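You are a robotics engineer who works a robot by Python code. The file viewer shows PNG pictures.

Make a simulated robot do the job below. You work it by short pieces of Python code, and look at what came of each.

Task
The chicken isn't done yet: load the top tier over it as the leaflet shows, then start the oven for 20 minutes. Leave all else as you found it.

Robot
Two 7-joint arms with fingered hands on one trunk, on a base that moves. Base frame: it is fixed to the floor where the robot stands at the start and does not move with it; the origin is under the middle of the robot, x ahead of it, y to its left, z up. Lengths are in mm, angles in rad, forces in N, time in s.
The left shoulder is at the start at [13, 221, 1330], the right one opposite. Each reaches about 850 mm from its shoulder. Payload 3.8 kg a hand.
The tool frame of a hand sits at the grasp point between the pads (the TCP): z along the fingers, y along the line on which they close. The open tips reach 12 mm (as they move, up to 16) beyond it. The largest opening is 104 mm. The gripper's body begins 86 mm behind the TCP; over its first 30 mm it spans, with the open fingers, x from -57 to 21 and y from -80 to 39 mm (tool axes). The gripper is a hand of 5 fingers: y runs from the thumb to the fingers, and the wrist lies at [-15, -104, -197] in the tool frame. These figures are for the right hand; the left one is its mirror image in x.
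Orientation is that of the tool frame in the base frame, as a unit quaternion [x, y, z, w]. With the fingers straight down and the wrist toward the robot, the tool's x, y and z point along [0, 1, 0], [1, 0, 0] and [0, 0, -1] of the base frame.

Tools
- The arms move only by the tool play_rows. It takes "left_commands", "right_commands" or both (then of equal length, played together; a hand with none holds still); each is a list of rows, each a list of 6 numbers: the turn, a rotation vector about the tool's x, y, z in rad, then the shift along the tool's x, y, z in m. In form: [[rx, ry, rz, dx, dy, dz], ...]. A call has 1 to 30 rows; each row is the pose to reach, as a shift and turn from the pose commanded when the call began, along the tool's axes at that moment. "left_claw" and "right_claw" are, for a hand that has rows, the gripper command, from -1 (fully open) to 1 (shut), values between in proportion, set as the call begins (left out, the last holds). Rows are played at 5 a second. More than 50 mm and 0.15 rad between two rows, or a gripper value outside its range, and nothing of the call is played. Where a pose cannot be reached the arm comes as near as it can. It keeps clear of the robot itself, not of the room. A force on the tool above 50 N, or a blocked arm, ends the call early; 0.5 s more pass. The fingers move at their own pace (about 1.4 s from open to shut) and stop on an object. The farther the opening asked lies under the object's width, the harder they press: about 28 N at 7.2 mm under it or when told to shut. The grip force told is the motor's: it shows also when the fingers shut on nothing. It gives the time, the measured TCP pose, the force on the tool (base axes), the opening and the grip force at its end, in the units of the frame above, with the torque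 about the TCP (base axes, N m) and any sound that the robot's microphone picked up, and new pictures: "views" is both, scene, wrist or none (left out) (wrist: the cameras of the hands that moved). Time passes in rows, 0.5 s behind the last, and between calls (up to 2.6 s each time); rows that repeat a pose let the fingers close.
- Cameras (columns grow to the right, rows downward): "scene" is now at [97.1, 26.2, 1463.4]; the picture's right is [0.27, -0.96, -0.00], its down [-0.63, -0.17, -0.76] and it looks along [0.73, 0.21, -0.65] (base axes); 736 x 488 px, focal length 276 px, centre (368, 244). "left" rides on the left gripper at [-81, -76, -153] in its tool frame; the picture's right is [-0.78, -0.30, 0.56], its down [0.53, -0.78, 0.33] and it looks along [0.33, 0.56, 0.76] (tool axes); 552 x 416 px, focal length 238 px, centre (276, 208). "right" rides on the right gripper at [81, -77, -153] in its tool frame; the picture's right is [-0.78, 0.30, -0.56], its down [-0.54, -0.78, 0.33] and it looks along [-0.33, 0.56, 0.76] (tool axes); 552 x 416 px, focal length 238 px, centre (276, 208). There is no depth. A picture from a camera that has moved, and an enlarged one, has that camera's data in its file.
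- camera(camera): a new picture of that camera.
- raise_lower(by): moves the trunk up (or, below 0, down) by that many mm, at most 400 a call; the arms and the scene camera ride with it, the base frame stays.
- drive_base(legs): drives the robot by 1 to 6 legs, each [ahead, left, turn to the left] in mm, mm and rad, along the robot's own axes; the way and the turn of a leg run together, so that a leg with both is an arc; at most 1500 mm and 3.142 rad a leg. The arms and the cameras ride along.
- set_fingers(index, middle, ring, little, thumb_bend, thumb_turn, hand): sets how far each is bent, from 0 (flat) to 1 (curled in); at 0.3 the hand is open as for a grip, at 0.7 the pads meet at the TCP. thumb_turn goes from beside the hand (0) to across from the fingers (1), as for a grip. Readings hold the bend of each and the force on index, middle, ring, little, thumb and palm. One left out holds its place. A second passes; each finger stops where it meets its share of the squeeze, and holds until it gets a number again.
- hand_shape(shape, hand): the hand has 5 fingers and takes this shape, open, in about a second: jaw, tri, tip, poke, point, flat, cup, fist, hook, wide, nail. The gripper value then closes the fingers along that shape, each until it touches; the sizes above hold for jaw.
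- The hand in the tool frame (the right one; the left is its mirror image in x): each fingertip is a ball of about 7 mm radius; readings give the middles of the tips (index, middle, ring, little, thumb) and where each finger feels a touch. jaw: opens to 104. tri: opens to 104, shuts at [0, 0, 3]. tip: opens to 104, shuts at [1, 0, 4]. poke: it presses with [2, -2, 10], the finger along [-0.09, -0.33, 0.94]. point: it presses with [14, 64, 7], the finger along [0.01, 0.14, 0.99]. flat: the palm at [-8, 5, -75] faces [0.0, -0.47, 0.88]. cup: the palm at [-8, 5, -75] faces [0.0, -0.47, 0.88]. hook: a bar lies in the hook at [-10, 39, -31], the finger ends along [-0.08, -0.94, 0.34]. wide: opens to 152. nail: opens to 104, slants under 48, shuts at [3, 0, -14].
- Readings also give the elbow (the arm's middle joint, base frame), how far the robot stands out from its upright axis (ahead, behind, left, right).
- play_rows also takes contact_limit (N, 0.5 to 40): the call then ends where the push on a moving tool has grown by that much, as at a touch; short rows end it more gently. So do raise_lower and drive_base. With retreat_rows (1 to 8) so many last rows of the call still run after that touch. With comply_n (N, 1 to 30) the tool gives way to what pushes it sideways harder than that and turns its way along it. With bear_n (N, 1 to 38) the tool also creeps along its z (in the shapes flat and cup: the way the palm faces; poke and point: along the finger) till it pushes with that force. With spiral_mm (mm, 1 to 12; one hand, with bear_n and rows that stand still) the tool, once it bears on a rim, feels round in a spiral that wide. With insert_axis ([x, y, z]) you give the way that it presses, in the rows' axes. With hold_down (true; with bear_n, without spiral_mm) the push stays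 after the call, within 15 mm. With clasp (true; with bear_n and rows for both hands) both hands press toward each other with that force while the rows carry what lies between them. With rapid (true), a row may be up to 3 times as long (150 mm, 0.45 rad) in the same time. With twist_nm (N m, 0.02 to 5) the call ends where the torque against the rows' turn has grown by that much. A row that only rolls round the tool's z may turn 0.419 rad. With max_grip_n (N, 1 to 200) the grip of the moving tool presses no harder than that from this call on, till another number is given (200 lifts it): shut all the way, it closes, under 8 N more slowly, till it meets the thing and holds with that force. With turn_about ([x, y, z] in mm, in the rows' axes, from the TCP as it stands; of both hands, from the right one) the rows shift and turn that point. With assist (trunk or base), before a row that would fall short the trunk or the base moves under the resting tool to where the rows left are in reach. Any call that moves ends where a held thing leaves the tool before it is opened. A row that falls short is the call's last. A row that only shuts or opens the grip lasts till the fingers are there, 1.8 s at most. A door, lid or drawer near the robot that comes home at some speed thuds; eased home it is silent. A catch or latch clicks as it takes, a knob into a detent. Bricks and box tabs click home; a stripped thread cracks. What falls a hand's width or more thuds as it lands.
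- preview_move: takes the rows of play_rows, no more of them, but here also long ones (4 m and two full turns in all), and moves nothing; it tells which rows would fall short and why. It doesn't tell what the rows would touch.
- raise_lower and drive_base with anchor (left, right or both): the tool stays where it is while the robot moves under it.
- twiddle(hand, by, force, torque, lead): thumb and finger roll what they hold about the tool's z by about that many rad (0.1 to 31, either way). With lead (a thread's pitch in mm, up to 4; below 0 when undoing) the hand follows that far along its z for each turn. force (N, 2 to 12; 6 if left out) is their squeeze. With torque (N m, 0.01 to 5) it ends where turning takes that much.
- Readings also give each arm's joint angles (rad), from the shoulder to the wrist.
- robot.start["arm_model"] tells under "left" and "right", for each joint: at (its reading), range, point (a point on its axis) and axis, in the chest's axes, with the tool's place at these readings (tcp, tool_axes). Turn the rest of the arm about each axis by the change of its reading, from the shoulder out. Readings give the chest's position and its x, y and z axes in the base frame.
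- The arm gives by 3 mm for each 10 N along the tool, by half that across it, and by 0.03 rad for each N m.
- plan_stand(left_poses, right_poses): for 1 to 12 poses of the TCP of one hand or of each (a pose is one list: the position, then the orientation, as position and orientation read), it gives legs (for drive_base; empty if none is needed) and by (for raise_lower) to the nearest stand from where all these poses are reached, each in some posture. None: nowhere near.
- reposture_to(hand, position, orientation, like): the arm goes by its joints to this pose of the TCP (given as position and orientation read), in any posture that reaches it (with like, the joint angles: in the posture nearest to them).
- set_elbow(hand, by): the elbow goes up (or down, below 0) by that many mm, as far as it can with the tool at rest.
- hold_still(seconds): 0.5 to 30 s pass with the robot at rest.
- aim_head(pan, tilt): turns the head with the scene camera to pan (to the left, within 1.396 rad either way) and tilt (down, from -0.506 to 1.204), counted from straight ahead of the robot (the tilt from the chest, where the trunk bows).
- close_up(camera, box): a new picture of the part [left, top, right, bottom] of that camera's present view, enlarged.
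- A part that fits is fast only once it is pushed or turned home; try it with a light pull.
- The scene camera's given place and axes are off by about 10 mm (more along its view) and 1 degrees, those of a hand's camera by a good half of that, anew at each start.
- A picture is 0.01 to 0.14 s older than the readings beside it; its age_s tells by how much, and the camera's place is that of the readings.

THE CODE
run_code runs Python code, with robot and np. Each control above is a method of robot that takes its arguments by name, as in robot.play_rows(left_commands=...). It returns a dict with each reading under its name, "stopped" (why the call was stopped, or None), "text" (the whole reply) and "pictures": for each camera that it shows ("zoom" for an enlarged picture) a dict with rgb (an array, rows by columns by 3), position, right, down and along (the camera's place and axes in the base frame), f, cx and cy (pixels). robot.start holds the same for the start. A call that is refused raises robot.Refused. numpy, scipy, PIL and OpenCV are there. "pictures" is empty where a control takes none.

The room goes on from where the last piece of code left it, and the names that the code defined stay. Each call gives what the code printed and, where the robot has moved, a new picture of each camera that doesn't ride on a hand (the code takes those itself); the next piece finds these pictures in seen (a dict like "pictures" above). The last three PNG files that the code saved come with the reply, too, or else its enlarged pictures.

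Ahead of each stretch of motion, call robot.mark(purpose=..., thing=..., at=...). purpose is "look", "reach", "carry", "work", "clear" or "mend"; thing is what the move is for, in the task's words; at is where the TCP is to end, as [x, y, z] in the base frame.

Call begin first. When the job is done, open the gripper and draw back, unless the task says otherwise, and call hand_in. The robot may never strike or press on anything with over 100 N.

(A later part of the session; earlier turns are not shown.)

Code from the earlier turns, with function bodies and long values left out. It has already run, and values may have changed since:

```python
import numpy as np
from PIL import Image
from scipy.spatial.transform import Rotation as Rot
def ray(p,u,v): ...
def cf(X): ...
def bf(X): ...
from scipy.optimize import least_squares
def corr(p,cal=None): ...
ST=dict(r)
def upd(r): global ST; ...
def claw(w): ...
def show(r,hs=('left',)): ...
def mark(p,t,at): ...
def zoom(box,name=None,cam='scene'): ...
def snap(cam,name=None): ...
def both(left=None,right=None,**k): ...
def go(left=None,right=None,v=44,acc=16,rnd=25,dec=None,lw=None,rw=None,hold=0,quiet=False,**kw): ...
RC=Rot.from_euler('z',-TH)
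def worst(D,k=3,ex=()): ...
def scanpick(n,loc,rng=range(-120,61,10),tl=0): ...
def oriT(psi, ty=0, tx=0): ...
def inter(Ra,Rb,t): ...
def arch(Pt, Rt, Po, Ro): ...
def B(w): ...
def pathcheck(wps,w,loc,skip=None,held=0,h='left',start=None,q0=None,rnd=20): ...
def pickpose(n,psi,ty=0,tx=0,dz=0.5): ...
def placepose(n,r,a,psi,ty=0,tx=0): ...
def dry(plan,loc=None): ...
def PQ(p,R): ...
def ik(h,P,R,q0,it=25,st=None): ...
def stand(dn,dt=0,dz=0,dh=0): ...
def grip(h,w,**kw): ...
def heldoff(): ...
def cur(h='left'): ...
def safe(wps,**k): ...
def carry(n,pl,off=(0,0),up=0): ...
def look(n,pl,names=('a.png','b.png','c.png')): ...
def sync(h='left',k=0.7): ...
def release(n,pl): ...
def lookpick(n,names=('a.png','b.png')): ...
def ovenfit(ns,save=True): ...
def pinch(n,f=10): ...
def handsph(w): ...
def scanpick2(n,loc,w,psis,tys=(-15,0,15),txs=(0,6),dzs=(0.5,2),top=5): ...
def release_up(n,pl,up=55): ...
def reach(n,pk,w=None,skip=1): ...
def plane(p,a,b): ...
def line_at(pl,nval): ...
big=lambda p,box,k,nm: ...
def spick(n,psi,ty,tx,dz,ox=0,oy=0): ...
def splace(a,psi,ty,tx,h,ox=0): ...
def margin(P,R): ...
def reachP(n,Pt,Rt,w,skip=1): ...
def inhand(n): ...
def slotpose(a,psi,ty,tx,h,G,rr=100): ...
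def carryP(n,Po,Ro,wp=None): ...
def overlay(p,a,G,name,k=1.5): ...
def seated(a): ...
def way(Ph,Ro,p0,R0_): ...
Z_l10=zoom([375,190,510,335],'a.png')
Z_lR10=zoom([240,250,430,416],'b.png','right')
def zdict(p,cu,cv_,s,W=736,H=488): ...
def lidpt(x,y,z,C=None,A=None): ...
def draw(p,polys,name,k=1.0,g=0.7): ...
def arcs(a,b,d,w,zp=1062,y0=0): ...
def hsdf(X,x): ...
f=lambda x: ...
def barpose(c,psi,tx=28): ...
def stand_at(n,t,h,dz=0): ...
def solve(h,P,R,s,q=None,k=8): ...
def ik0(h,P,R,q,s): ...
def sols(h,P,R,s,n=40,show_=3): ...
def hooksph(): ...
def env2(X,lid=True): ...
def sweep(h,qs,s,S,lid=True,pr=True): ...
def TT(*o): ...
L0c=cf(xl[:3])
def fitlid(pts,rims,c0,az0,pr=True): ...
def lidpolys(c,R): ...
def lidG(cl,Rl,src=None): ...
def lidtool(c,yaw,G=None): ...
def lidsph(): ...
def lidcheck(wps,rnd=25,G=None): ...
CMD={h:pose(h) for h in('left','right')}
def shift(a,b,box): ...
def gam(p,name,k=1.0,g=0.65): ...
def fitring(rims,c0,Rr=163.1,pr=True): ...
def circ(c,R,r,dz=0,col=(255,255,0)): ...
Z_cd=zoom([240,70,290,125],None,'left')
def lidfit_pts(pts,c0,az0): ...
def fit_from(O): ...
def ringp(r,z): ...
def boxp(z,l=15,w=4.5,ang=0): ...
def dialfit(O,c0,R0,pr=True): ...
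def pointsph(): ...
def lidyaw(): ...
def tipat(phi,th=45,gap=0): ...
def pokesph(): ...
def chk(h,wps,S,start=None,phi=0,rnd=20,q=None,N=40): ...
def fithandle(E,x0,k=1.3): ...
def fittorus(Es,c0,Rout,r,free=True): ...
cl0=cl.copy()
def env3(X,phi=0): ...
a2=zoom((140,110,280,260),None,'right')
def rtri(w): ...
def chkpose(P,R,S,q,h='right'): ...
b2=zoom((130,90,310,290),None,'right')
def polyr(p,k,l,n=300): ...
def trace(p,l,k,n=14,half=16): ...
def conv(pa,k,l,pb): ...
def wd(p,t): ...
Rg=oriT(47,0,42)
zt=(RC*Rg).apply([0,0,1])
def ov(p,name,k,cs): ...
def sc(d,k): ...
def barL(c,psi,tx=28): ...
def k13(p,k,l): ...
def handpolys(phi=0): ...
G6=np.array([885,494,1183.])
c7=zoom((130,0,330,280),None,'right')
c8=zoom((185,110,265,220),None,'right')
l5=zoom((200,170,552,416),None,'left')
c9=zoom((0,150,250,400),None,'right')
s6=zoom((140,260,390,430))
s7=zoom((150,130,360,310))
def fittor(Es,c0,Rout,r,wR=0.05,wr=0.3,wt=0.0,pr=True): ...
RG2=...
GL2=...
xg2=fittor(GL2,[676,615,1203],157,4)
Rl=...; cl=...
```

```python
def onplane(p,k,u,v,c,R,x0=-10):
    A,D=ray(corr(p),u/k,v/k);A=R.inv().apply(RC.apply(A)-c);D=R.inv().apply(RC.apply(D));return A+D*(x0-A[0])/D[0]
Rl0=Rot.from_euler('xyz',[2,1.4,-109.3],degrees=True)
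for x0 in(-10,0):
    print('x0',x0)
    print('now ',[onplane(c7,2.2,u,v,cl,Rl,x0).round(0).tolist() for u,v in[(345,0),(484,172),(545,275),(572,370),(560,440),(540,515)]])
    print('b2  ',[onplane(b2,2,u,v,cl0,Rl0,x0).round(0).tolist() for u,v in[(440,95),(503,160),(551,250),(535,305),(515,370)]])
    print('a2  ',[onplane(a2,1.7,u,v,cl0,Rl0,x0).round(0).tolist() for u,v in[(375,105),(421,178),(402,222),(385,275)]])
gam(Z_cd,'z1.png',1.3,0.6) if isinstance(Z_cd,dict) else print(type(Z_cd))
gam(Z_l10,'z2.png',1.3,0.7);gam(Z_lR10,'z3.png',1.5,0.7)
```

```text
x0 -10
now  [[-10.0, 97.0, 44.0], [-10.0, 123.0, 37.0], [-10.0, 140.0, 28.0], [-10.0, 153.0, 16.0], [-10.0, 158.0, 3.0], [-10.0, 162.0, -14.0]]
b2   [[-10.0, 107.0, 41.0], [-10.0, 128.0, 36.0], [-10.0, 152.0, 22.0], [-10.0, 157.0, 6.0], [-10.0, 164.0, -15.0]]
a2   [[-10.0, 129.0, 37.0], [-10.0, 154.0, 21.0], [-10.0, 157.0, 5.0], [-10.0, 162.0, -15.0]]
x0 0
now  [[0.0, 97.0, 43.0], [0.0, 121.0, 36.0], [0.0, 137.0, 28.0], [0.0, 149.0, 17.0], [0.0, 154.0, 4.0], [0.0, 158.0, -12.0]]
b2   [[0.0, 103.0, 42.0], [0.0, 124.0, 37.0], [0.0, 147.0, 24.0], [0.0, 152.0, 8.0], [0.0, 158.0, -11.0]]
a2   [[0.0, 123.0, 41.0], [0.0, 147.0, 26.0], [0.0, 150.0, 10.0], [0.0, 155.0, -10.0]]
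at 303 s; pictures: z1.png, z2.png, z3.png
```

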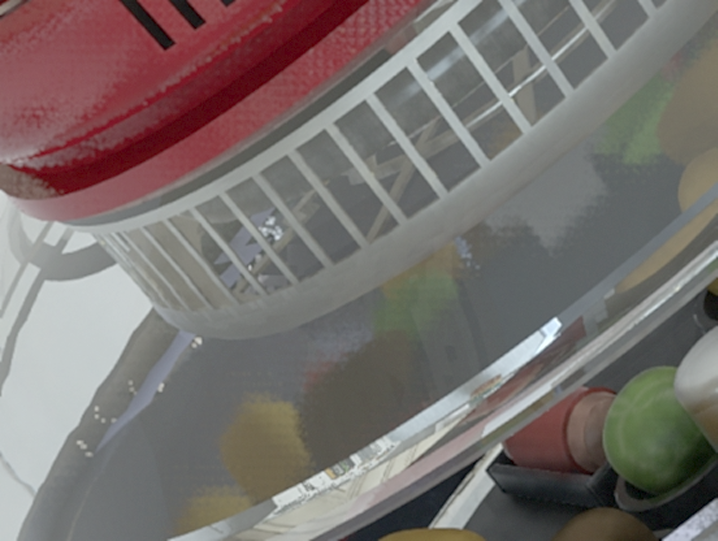

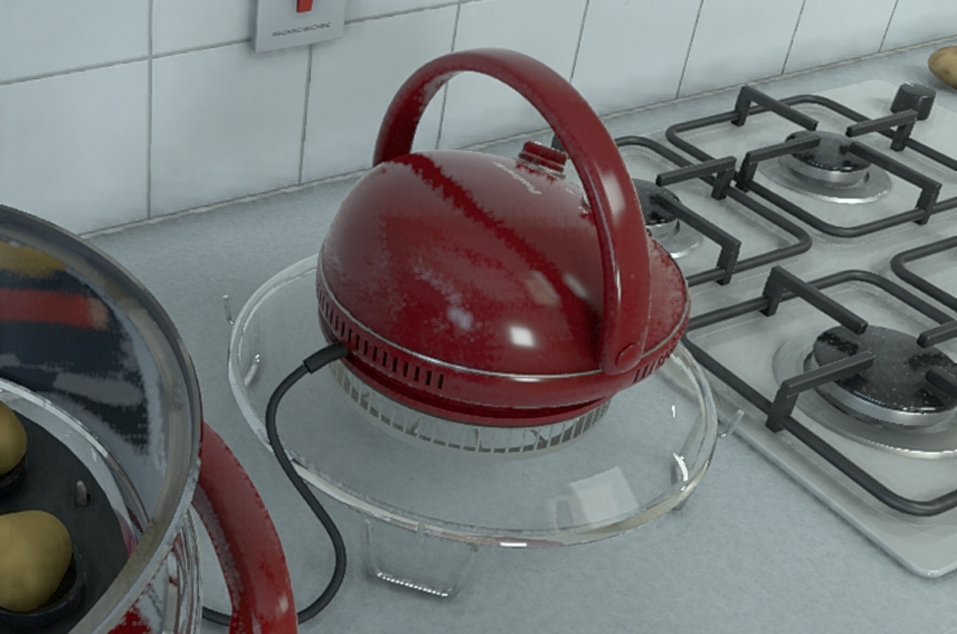

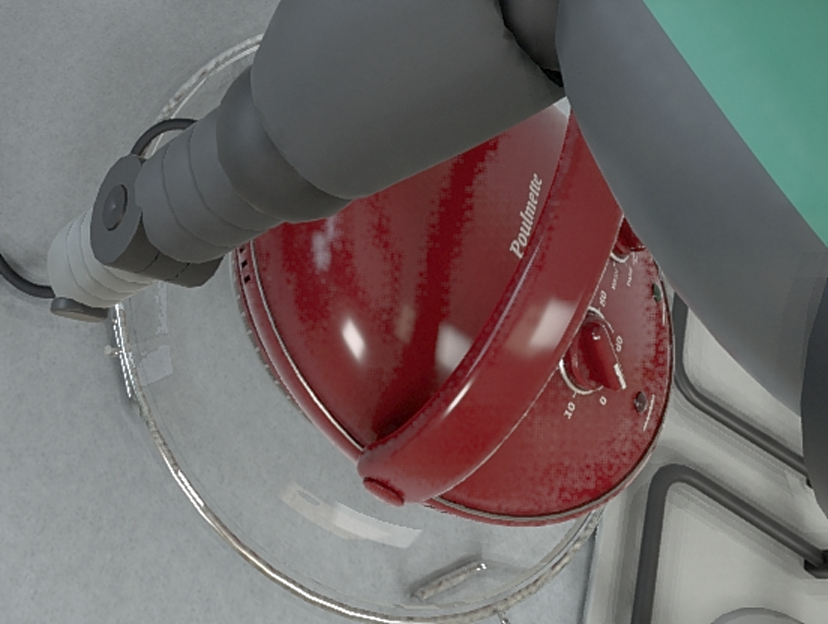

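```python
np.set_printoptions(precision=1,suppress=True)
wR=[(G6+[-4,2,-2],Rg),(G6+[-4,2,-2]-26*zt,Rg),([905,435,1182],oriT(50,0,44))]
print(chkpose(wR[1][0],Rg,rtri(30),np.array(ST['right_joint angles'])));print(chkpose(*wR[2],rtri(30),np.array(ST['right_joint angles'])))
mark('clear','oven cord',bf(wR[-1][0]))
cR=[[0]*6]*2+both(right=B(wR),v=18,acc=7,rnd=6)['right_commands']
r=upd(robot.play_rows(right_commands=cR,right_claw=claw(30)));show(r,['left','right']);CMD['right']=B(wR)[-1]
pr9=snap('right','r.png');d1=zoom((60,40,280,300),None,'right');gam(d1,'z1.png',2.2,0.55)
s8=zoom((140,260,390,430));gam(s8,'z2.png',1.7,0.65)
```

```text
cup 1.0 glass 17.1 dome 29.7 ring 57.0 handle 59.9 mg 0.84 e 0 [1.07, 0.64, -0.77, 1.06, 2.02, -0.72, -1.05]
cup 22.1 glass 58.8 dome 80.9 ring 83.1 rh 91.5 mg 0.16 e 1 [1.36, 0.34, -0.65, 0.19, 2.14, -1.09, -1.57]
t 305.9 stopped: None
left cf [ 684.9  593.2 1354.6] psi -19.4 tilt 27.7 F [0.5, 0.3, -21.2] T [-0.49, -0.59, -0.03] w 2.8 ff [9.9, 9.8, 7.8, 2.1, 8.5, 0.0] elb [ 426.6  985.8 1466.6] q [2.073, 0.468, -1.662, 1.873, 0.96, -1.103, 1.328]
right cf [ 904.1  436.1 1178.8] psi 49.4 tilt 44.2 F [0.4, -0.2, 0.1] T [-0.01, 0.0, -0.02] w 31.6 ff [0.0, 0.0, 0.1, 0.0, 0.0, 0.1] elb [ 464.8  362.7 1302.8] q [1.374, 0.326, -0.721, 0.131, 2.224, -1.096, -1.607]
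  > left_touch: [[-8.6, -1.1, -56.8], [9.1, -1.7, -60.6], [27.2, -2.6, -63.0], [45.1, -2.1, -55.6], [-20.8, -7.0, -70.0]]
at 306 s; pictures: scene, r.png, z1.png, z2.png
```

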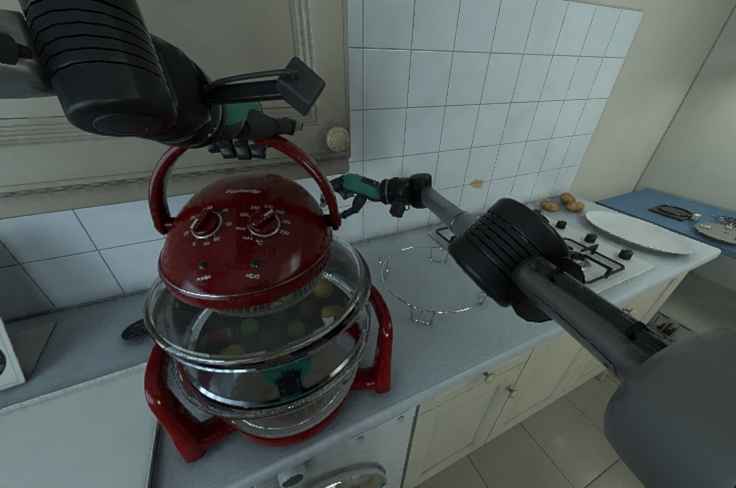

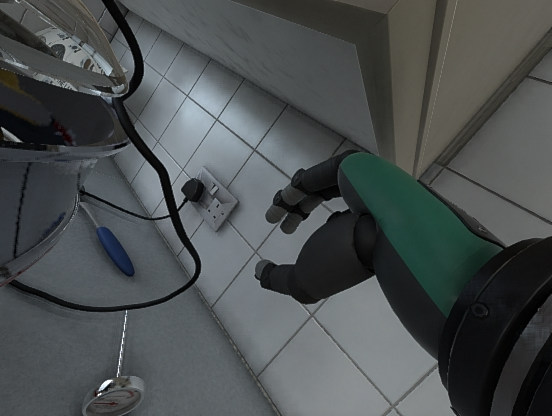

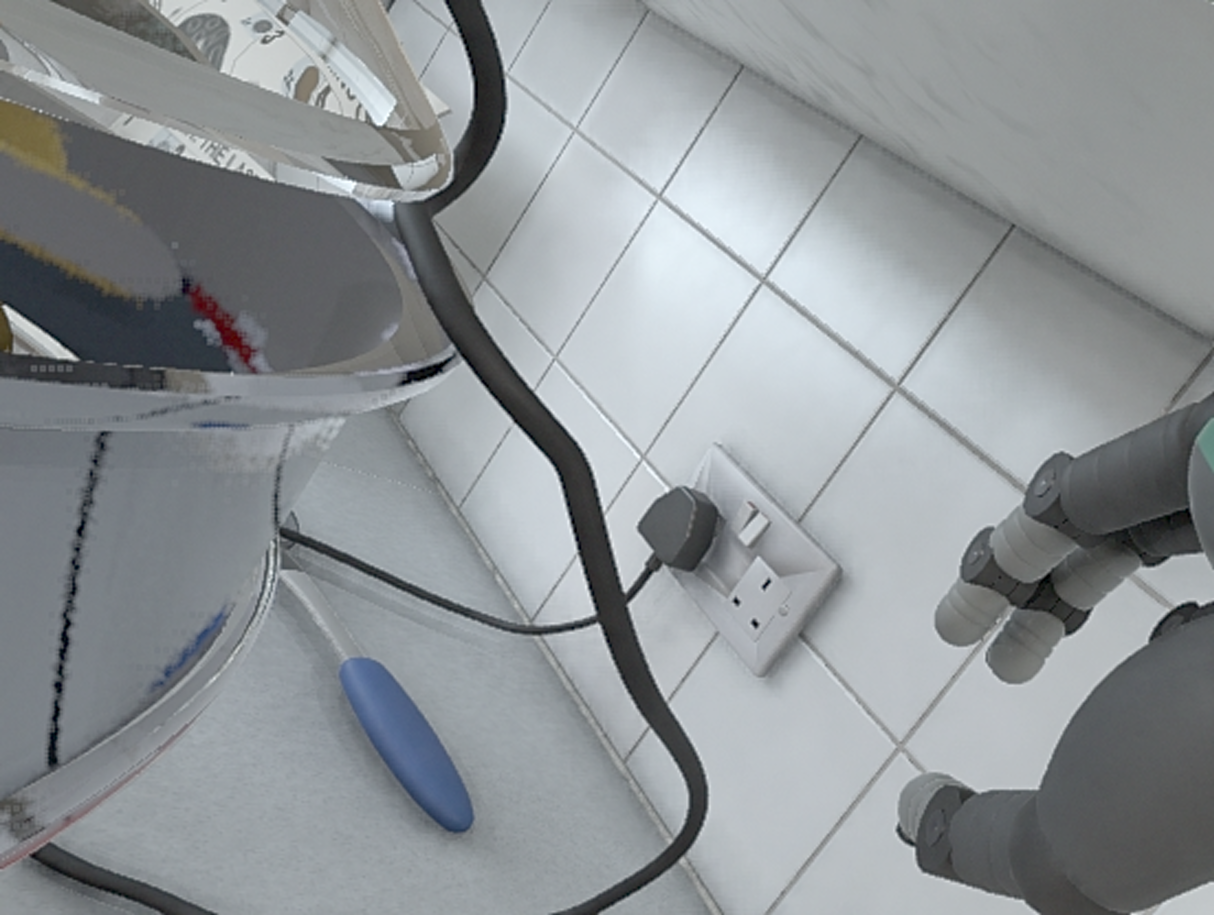

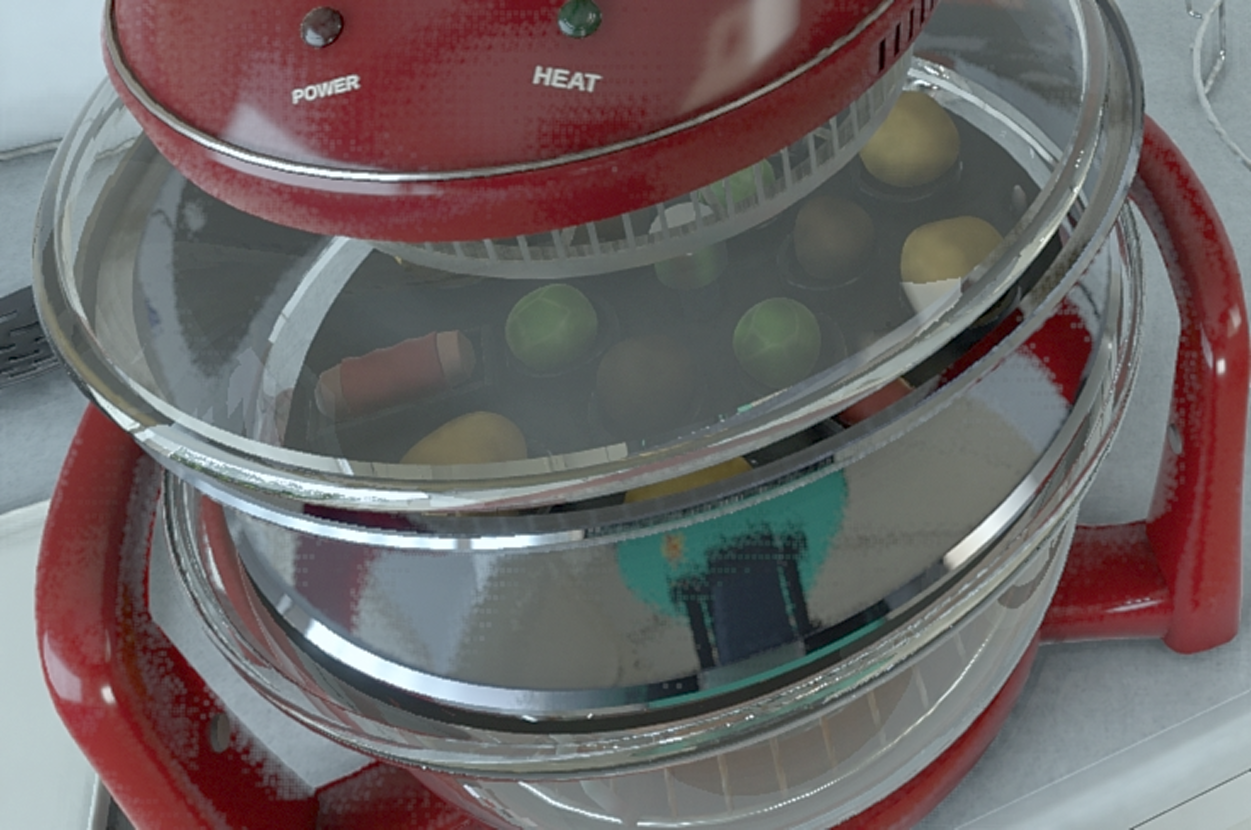

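```python
d2=zoom((0,30,170,200),None,'right');gam(d2,'z1.png',2.2,0.55)
s9=zoom((140,130,390,330));gam(s9,'z2.png',1.7,0.65)
l6=zoom((200,170,552,416),None,'left');gam(l6,'z3.png',2,0.6)
```

```text
at 306 s; pictures: z1.png, z2.png, z3.png
```

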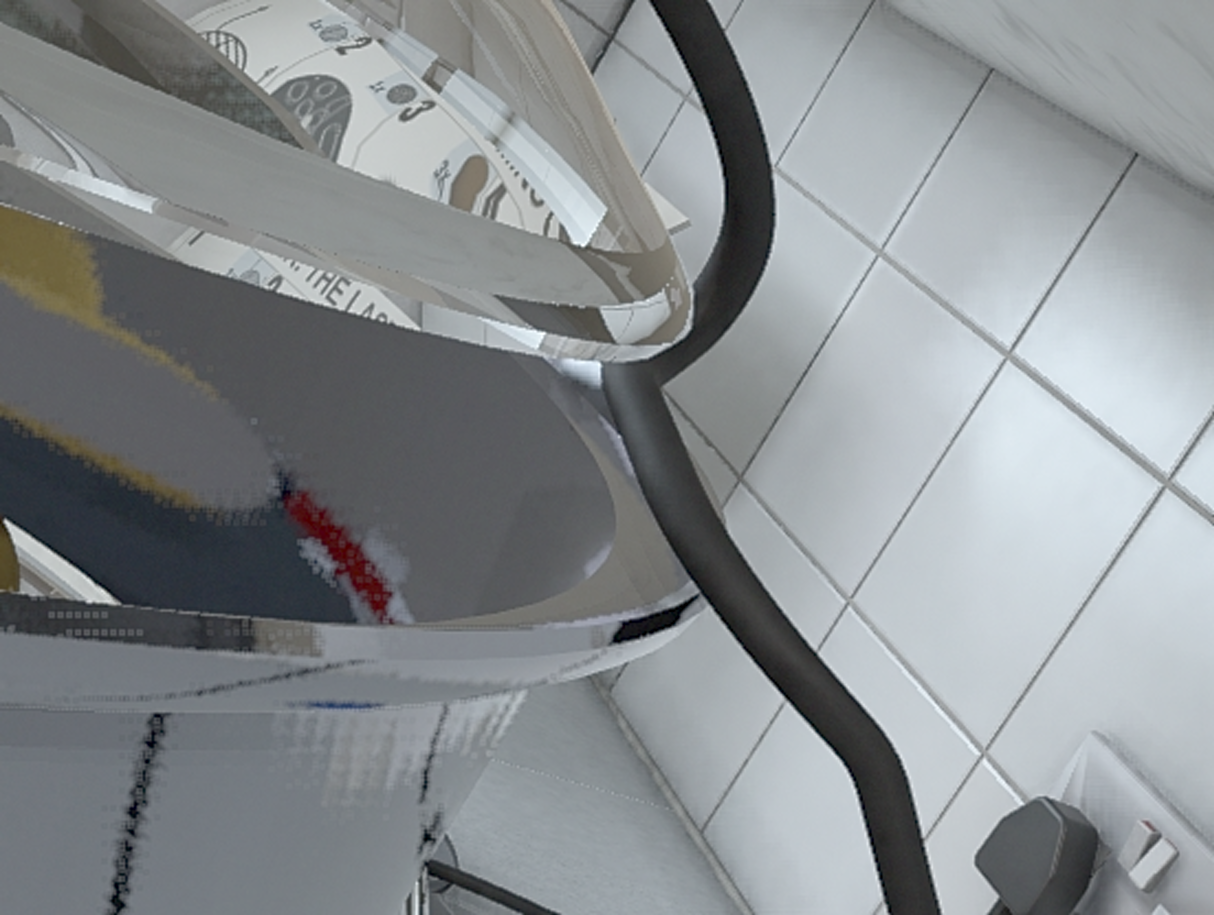

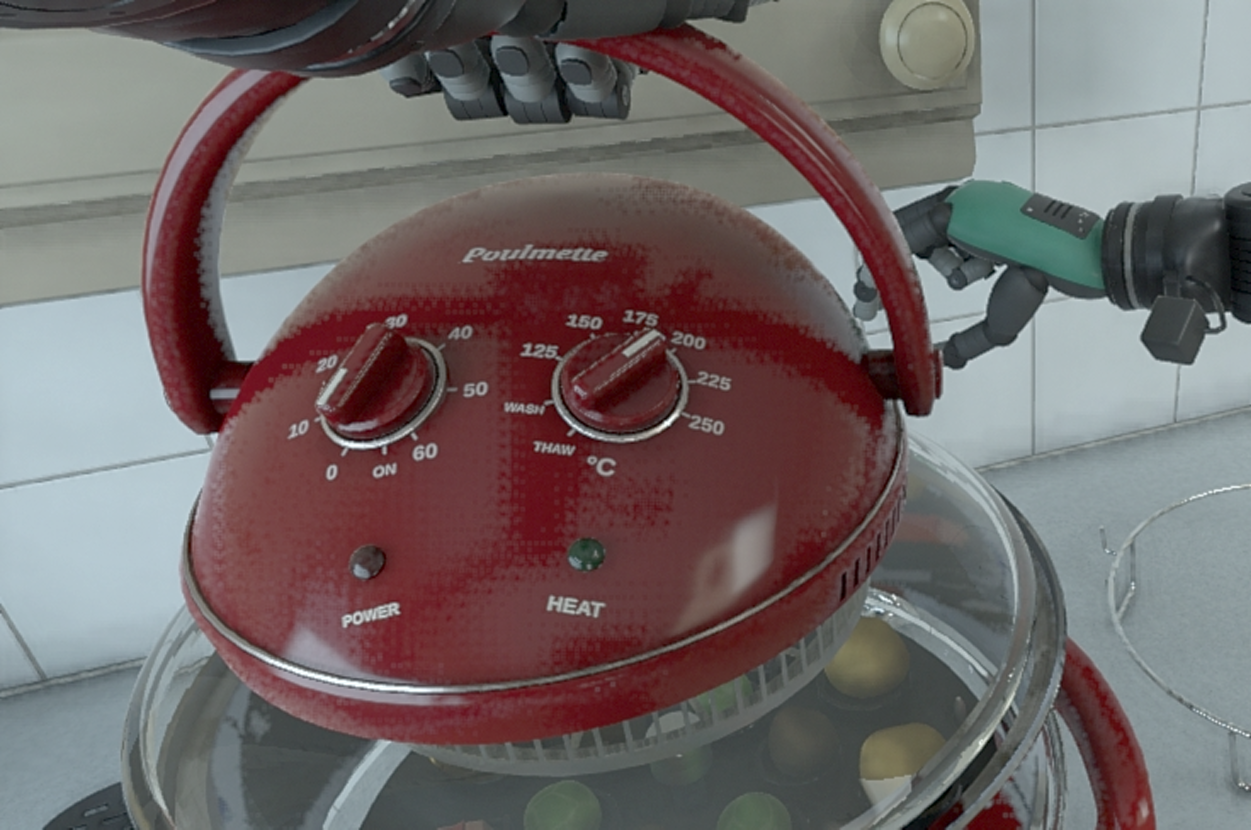

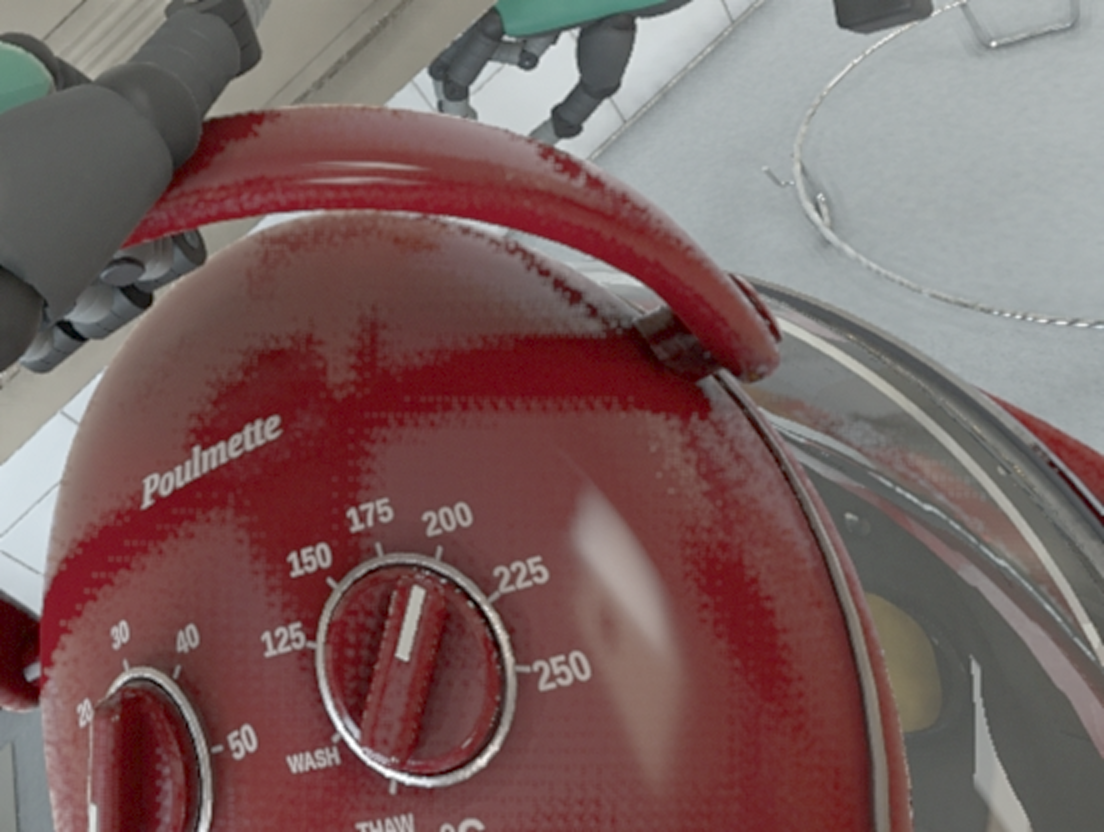

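```python
np.set_printoptions(precision=2,suppress=True)
GL3=[(s8,1.7,[(105,75),(65,130),(38,210),(35,280),(60,355),(120,425),(220,480),(340,507),(470,513),(600,497),(750,455),(880,390),(990,305),(1070,200),(1105,90),(1105,30)]),(s9,1.7,[(915,436),(960,463),(1005,503)]),
(d2,2.2,[(692,300),(685,338),(640,360),(560,358),(420,330),(230,275)]),(l6,2,[(790,308),(860,338),(930,385),(1000,450),(1060,525),(1100,590)])]
RG3=[(s8,1.7,[(150,460),(230,512),(350,542),(480,548),(1120,205),(1143,120),(1138,55)]),(s9,1.7,[(1020,515),(1050,565),(1066,630)]),(d2,2.2,[(668,400),(700,455),(726,520),(700,617),(630,662),(530,690),(380,710),(180,713),(20,710)]),(l6,2,[(790,288),(870,322),(950,372),(1020,432),(1090,515)])]
xg3=fittor(GL3,[672,622,1200],157,3.5,1,1);xr3=fittor(RG3,[678,613,1177],163.5,3,1,1)
xr3b=fittor(RG3+[RG2[0]],[678,613,1177],163.5,3,1,1,pr=False)
cl,Rl=fitlid([(s9,sc(dict(led=(368,562),led2=(587,554),L0=(331,472),L10=(298,429),L20=(326,364),L40=(461,333),L50=(476,389),L60=(425,452),temp=(620,386)),1.7)),
 (l6,sc(dict(L30=(121,637),L40=(187,640),L50=(243,746),temp=(416,669)),2.0))],[],[676,615,1203],-110)
Rt_=Rot.from_rotvec([-xg3[4],xg3[3],0],degrees=True)*Rot.from_euler('z',lidyaw(),degrees=True)
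for x0 in(-10,0): print([onplane(d2,2.2,u,v,xg3[:3],Rt_,x0).round(1).tolist() for u,v in[(685,0),(748,200),(715,320),(635,370)]])
```

```text
c [ 670.5   619.89 1199.82] normal [-1.28 -1.09] R,r [157.47   3.6 ] rms 1.14 [ 0.6  0.8 -0.3 -0.4 -0.4 -0.   0.2  0.   0.3  0.4  0.6  0.1 -0.8 -2.1 -2.3 -0.6 -1.4 -1.3  0.1 -0.1  0.   0.1  0.   0.  -0.1  1.7  3.3  3.1  2.   0.5 -0.8
  0.5  0.1 -0.  -0. ]
c [ 678.19  613.07 1178.77] normal [ 0.68 -0.68] R,r [165.11   6.84] rms 1.36 [ 0.   0.9  0.2 -0.3 -0.8 -0.3  0.1 -0.8 -1.5 -0.2  0.9 -0.1 -0.3 -0.4 -0.3 -0.1  0.3  0.5  0.7  3.2  3.1  2.5  1.4 -0.5  1.6  3.8  0.  -0. ]
c [ 678.6   612.65 1177.11] normal [0.82 0.69] R,r [164.66   8.5 ] rms 1.30 
lid [ 676.59  624.71 1201.09] az -108.3 normal deg [-2.39 -3.31] res [-0.12 -1.79 -0.02  1.1   1.22  0.04 -0.23 -0.51 -0.2  -0.41 -0.19  0.34  0.11  0.04  1.01  0.01 -0.41 -0.19  0.57  1.    0.43  1.07  0.13 -1.02 -2.61  0.44]
[[-10.0, 141.2, 33.5], [-10.0, 157.0, 17.4], [-10.0, 160.5, 0.6], [-10.0, 155.4, -11.8]]
[[0.0, 141.3, 33.4], [0.0, 156.3, 17.9], [0.0, 159.7, 1.9], [0.0, 154.9, -10.0]]
at 306 s; pictures: none, as the robot has not moved
```

```python
print(L0c,cf(Z_l10['position']))
shape=[onplane(d2,2.2,u,v,xg3[:3],Rt_,-10) for u,v in[(685,0),(730,100),(748,200),(740,270),(715,320),(670,355),(635,370)]]
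draw(Z_l10,[([L0c+s_ for s_ in shape],(255,255,0)),circ(L0c,Rot.identity(),157)],'z1.png',1.7)
for i,nm in enumerate(['Z_l13','Z_lL13','Z_l14','Z_l15','Z_l16','Z_cd','Z_cs','Z_o15','Z_oL15','Z_a','Z_b','Z_c','Z_r']):
    p=globals()[nm];print(nm,p['cam'],cf(p['position']),round(p['f']))
ims=[Image.fromarray(globals()[nm]['rgb']).resize((600,430)) for nm in['Z_l13','Z_lL13','Z_l14','Z_l15','Z_l16','Z_oL15']]
M=Image.new('RGB',(1800,860));[M.paste(im,(600*(i%3),430*(i//3))) for i,im in enumerate(ims)];M.save('z2.png')
```

```text
[800.91 172.13 967.94] [ 288.19  622.8  1480.7 ]
Z_l13 scene [ 322.86  310.71 1481.7 ] 658
Z_lL13 left [ 327.61  722.83 1342.9 ] 761
Z_l14 scene [ 322.48  310.83 1482.6 ] 509
Z_l15 scene [ 272.52  614.59 1482.6 ] 550
Z_l16 scene [ 272.2   616.67 1485.2 ] 465
Z_cd left [ 383.46 1015.18 1342.1 ] 1798
Z_cs scene [ 272.2   616.67 1485.2 ] 1498
Z_o15 scene [ 272.52  614.59 1482.6 ] 729
Z_oL15 left [ 381.62 1012.49 1342.1 ] 521
Z_a scene [ 272.2   616.67 1485.2 ] 782
Z_b left [ 383.46 1015.18 1342.1 ] 450
Z_c right [ 542.36  684.88 1463.1 ] 458
Z_r scene [ 272.2   616.67 1485.2 ] 1124
at 306 s; pictures: z1.png, z2.png
```

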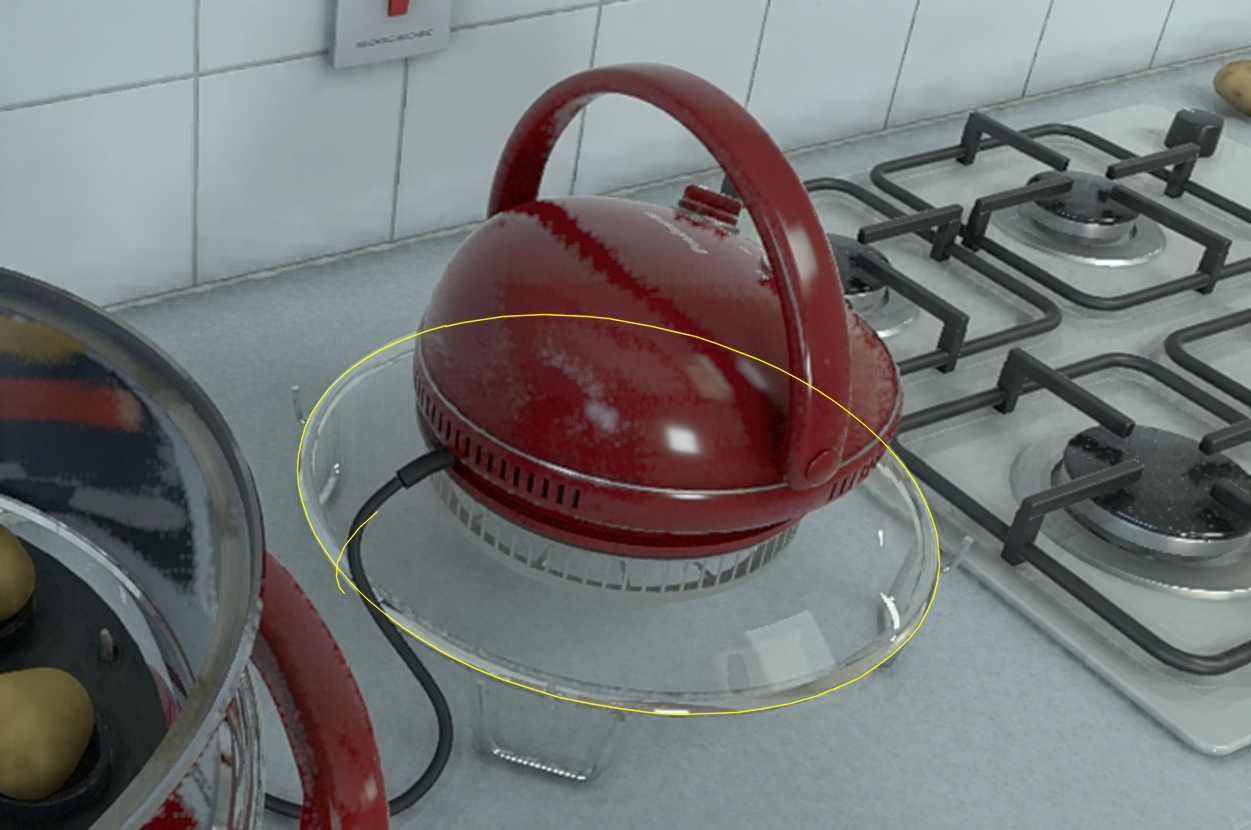

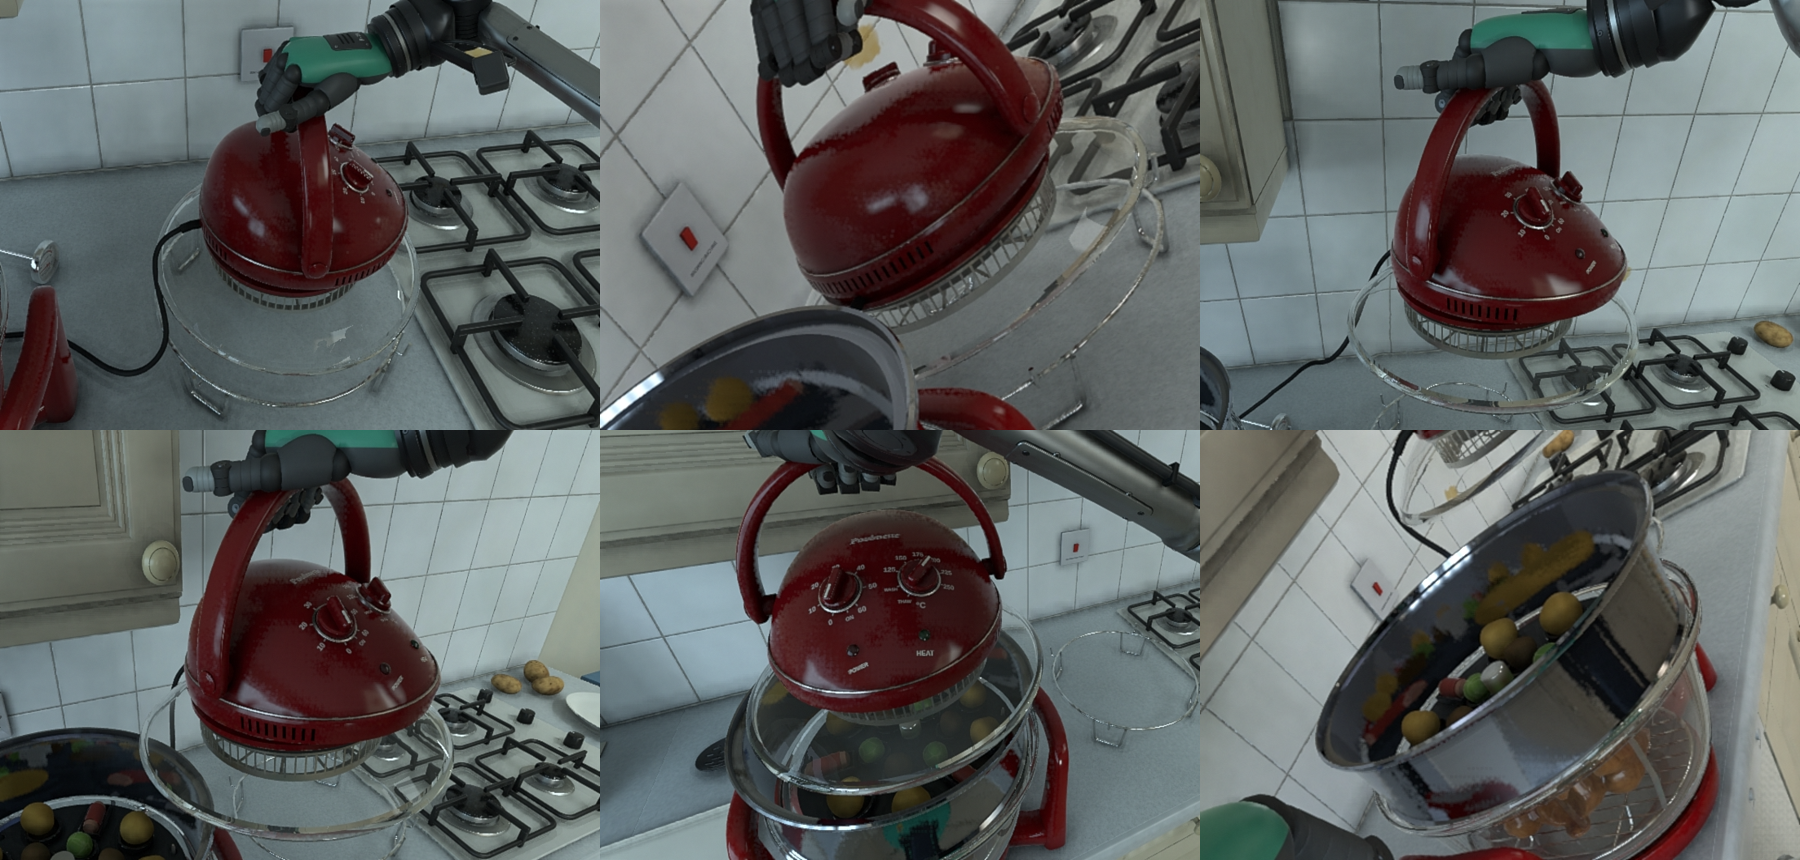

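```python
def lray(p,k,u,v,c,R):
    A,D=ray(corr(p),u/k,v/k);D=R.inv().apply(RC.apply(D));return R.inv().apply(RC.apply(A)-c),D/np.linalg.norm(D)
def cross2(r1,r2):
    (A,D),(B_,E_)=r1,r2;n=np.cross(D,E_);M=np.c_[D,-E_,n];s=np.linalg.solve(M,B_-A);return A+D*s[0]+n*s[2]/2,abs(s[2])*np.linalg.norm(n)
Cst=polyr(Z_l10,1.7,[(402,481),(375,500),(357,530),(354,560),(362,590),(385,622),(412,660),(436,700)],300)
for u,v in[(685,0),(748,200),(715,320),(670,355),(635,370)]:
    r1=lray(d2,2.2,u,v,xg3[:3],Rt_);o=sorted([(cross2(r1,lray(Z_l10,1,*c,L0c,Rot.identity())),c) for c in Cst],key=lambda x:x[0][1])[0];print((u,v),o[0][0],round(o[0][1],2),'r %.1f'%np.hypot(*o[0][0][:2]),o[1]*1.7)
for (p,k,uv,c_,R_) in[(c7,2.2,(540,515),xg2[:3],Rot.from_rotvec([-xg2[4],xg2[3],0],degrees=True)*Rot.from_euler('z',-111.7,degrees=True))]:
    print(cross2(lray(d2,2.2,635,370,xg3[:3],Rt_),lray(p,k,*uv,c_,R_)))
```

```text
(685, 0) [ -5.42 141.2   33.48] 0.1 r 141.3 [372.16 504.73]
(748, 200) [-21.67 157.74  16.71] 0.03 r 159.2 [354.89 563.33]
(715, 320) [-24.54 158.14   0.38] 7.78 r 160.0 [362.25 590.34]
(670, 355) [-18.02 154.59  -6.68] 8.81 r 155.6 [362.25 590.34]
(635, 370) [-14.12 151.9  -10.77] 8.31 r 152.6 [362.25 590.34]
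(array([ 11.2 , 154.42,  -5.18]), np.float64(5.531980294617242))
at 306 s; pictures: none, as the robot has not moved
```

```python
np.set_printoptions(precision=1,suppress=True)
Pc0,RcL=cur('left');print(Pc0)
wL=[(Pc0+[17,-10.5,-1],RcL),(Pc0+[19,-11.5,-14],RcL)]
mark('carry','oven lid',bf(wL[-1][0]))
r=go(left=B(wL),v=6,acc=3,rnd=5,hold=1)
d3=zoom((0,30,200,230),None,'right');gam(d3,'z1.png',2.2,0.55)
s10=zoom((140,260,390,430));gam(s10,'z2.png',1.7,0.65)
```

```text
[ 682.   592.6 1354.9]
left err [ 1.1 -1.9  0.4] ang 0.007
t 308.4 stopped: None
left cf [ 702.2  579.1 1341.3] psi -19.3 tilt 27.7 F [0.9, -1.2, -22.7] T [-0.53, -0.56, -0.01] w 2.3 ff [10.1, 10.2, 7.9, 2.5, 9.6, 0.1] elb [ 438.2  970.3 1459.5] q [2.033, 0.417, -1.672, 1.803, 0.92, -1.079, 1.33]
  > left_touch: [[-8.7, -2.3, -57.6], [8.7, -0.9, -60.5], [26.2, -4.3, -63.1], [43.6, -2.9, -58.4], [-20.4, -7.8, -69.8]]
at 309 s; pictures: scene, z1.png, z2.png
```

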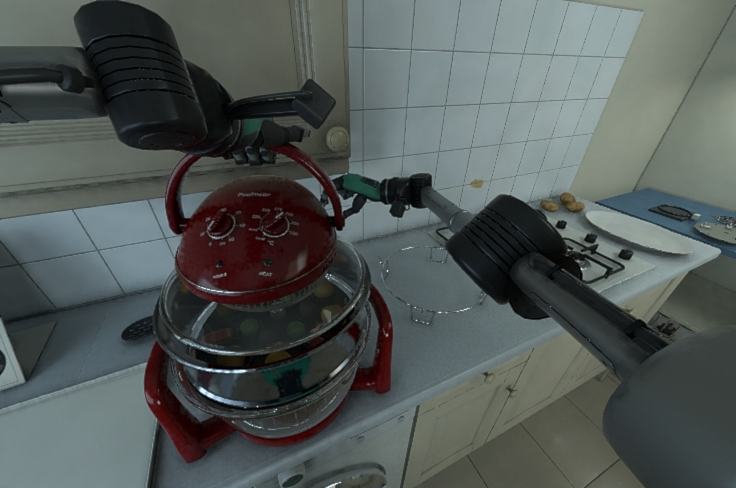

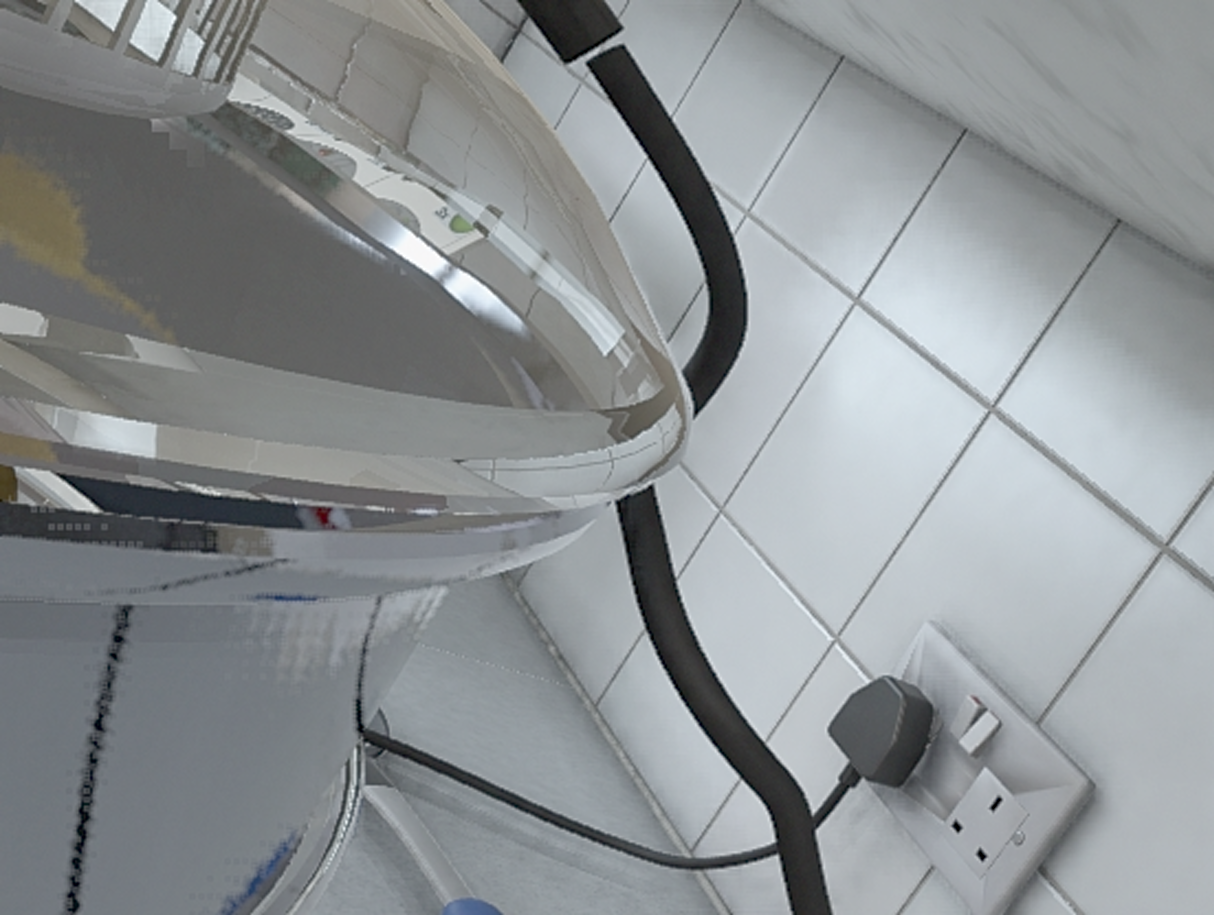

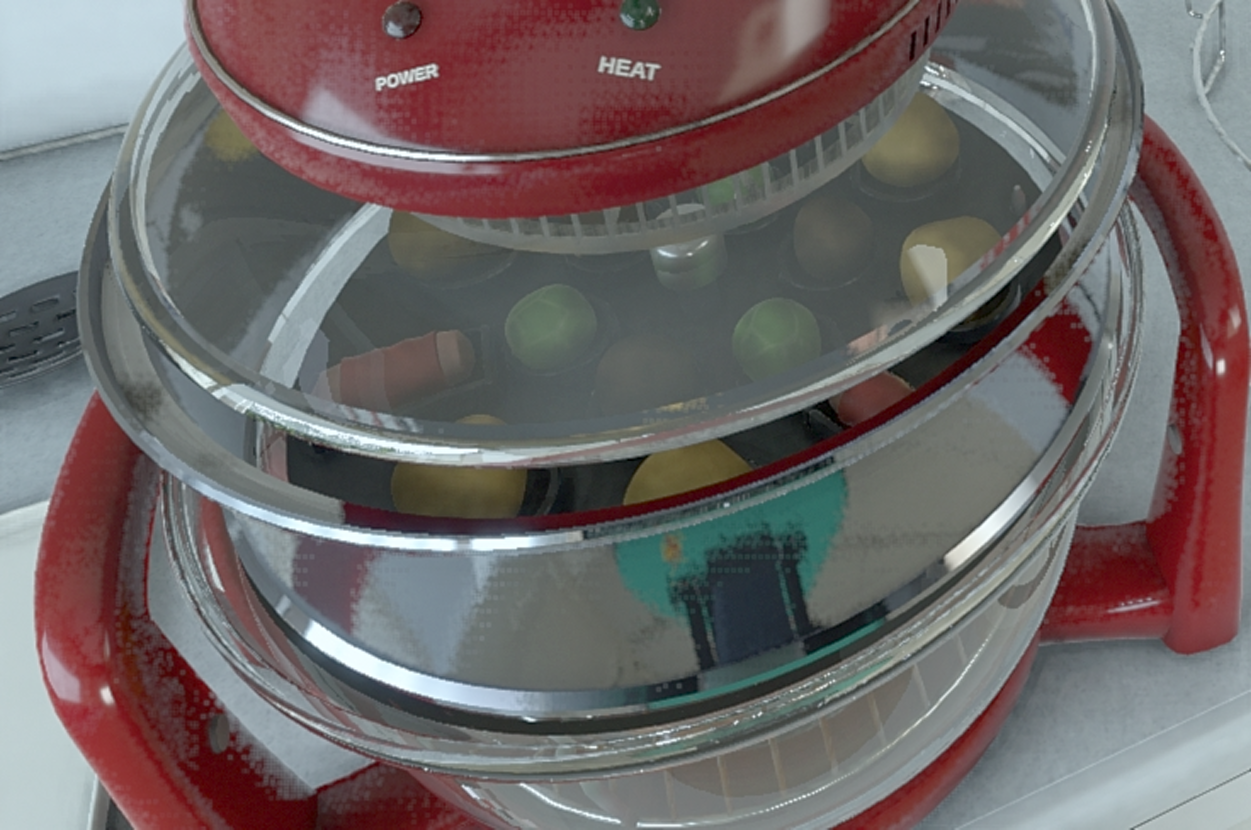

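```python
np.set_printoptions(precision=2,suppress=True)
s11=zoom((140,130,390,330));gam(s11,'z2.png',1.7,0.65)
l7=zoom((200,170,552,416),None,'left');gam(l7,'z3.png',2,0.6)
d4=zoom((70,85,150,165),None,'right');gam(d4,'z1.png',2.0,0.5)
```

```text
at 309 s; pictures: z2.png, z3.png, z1.png
```

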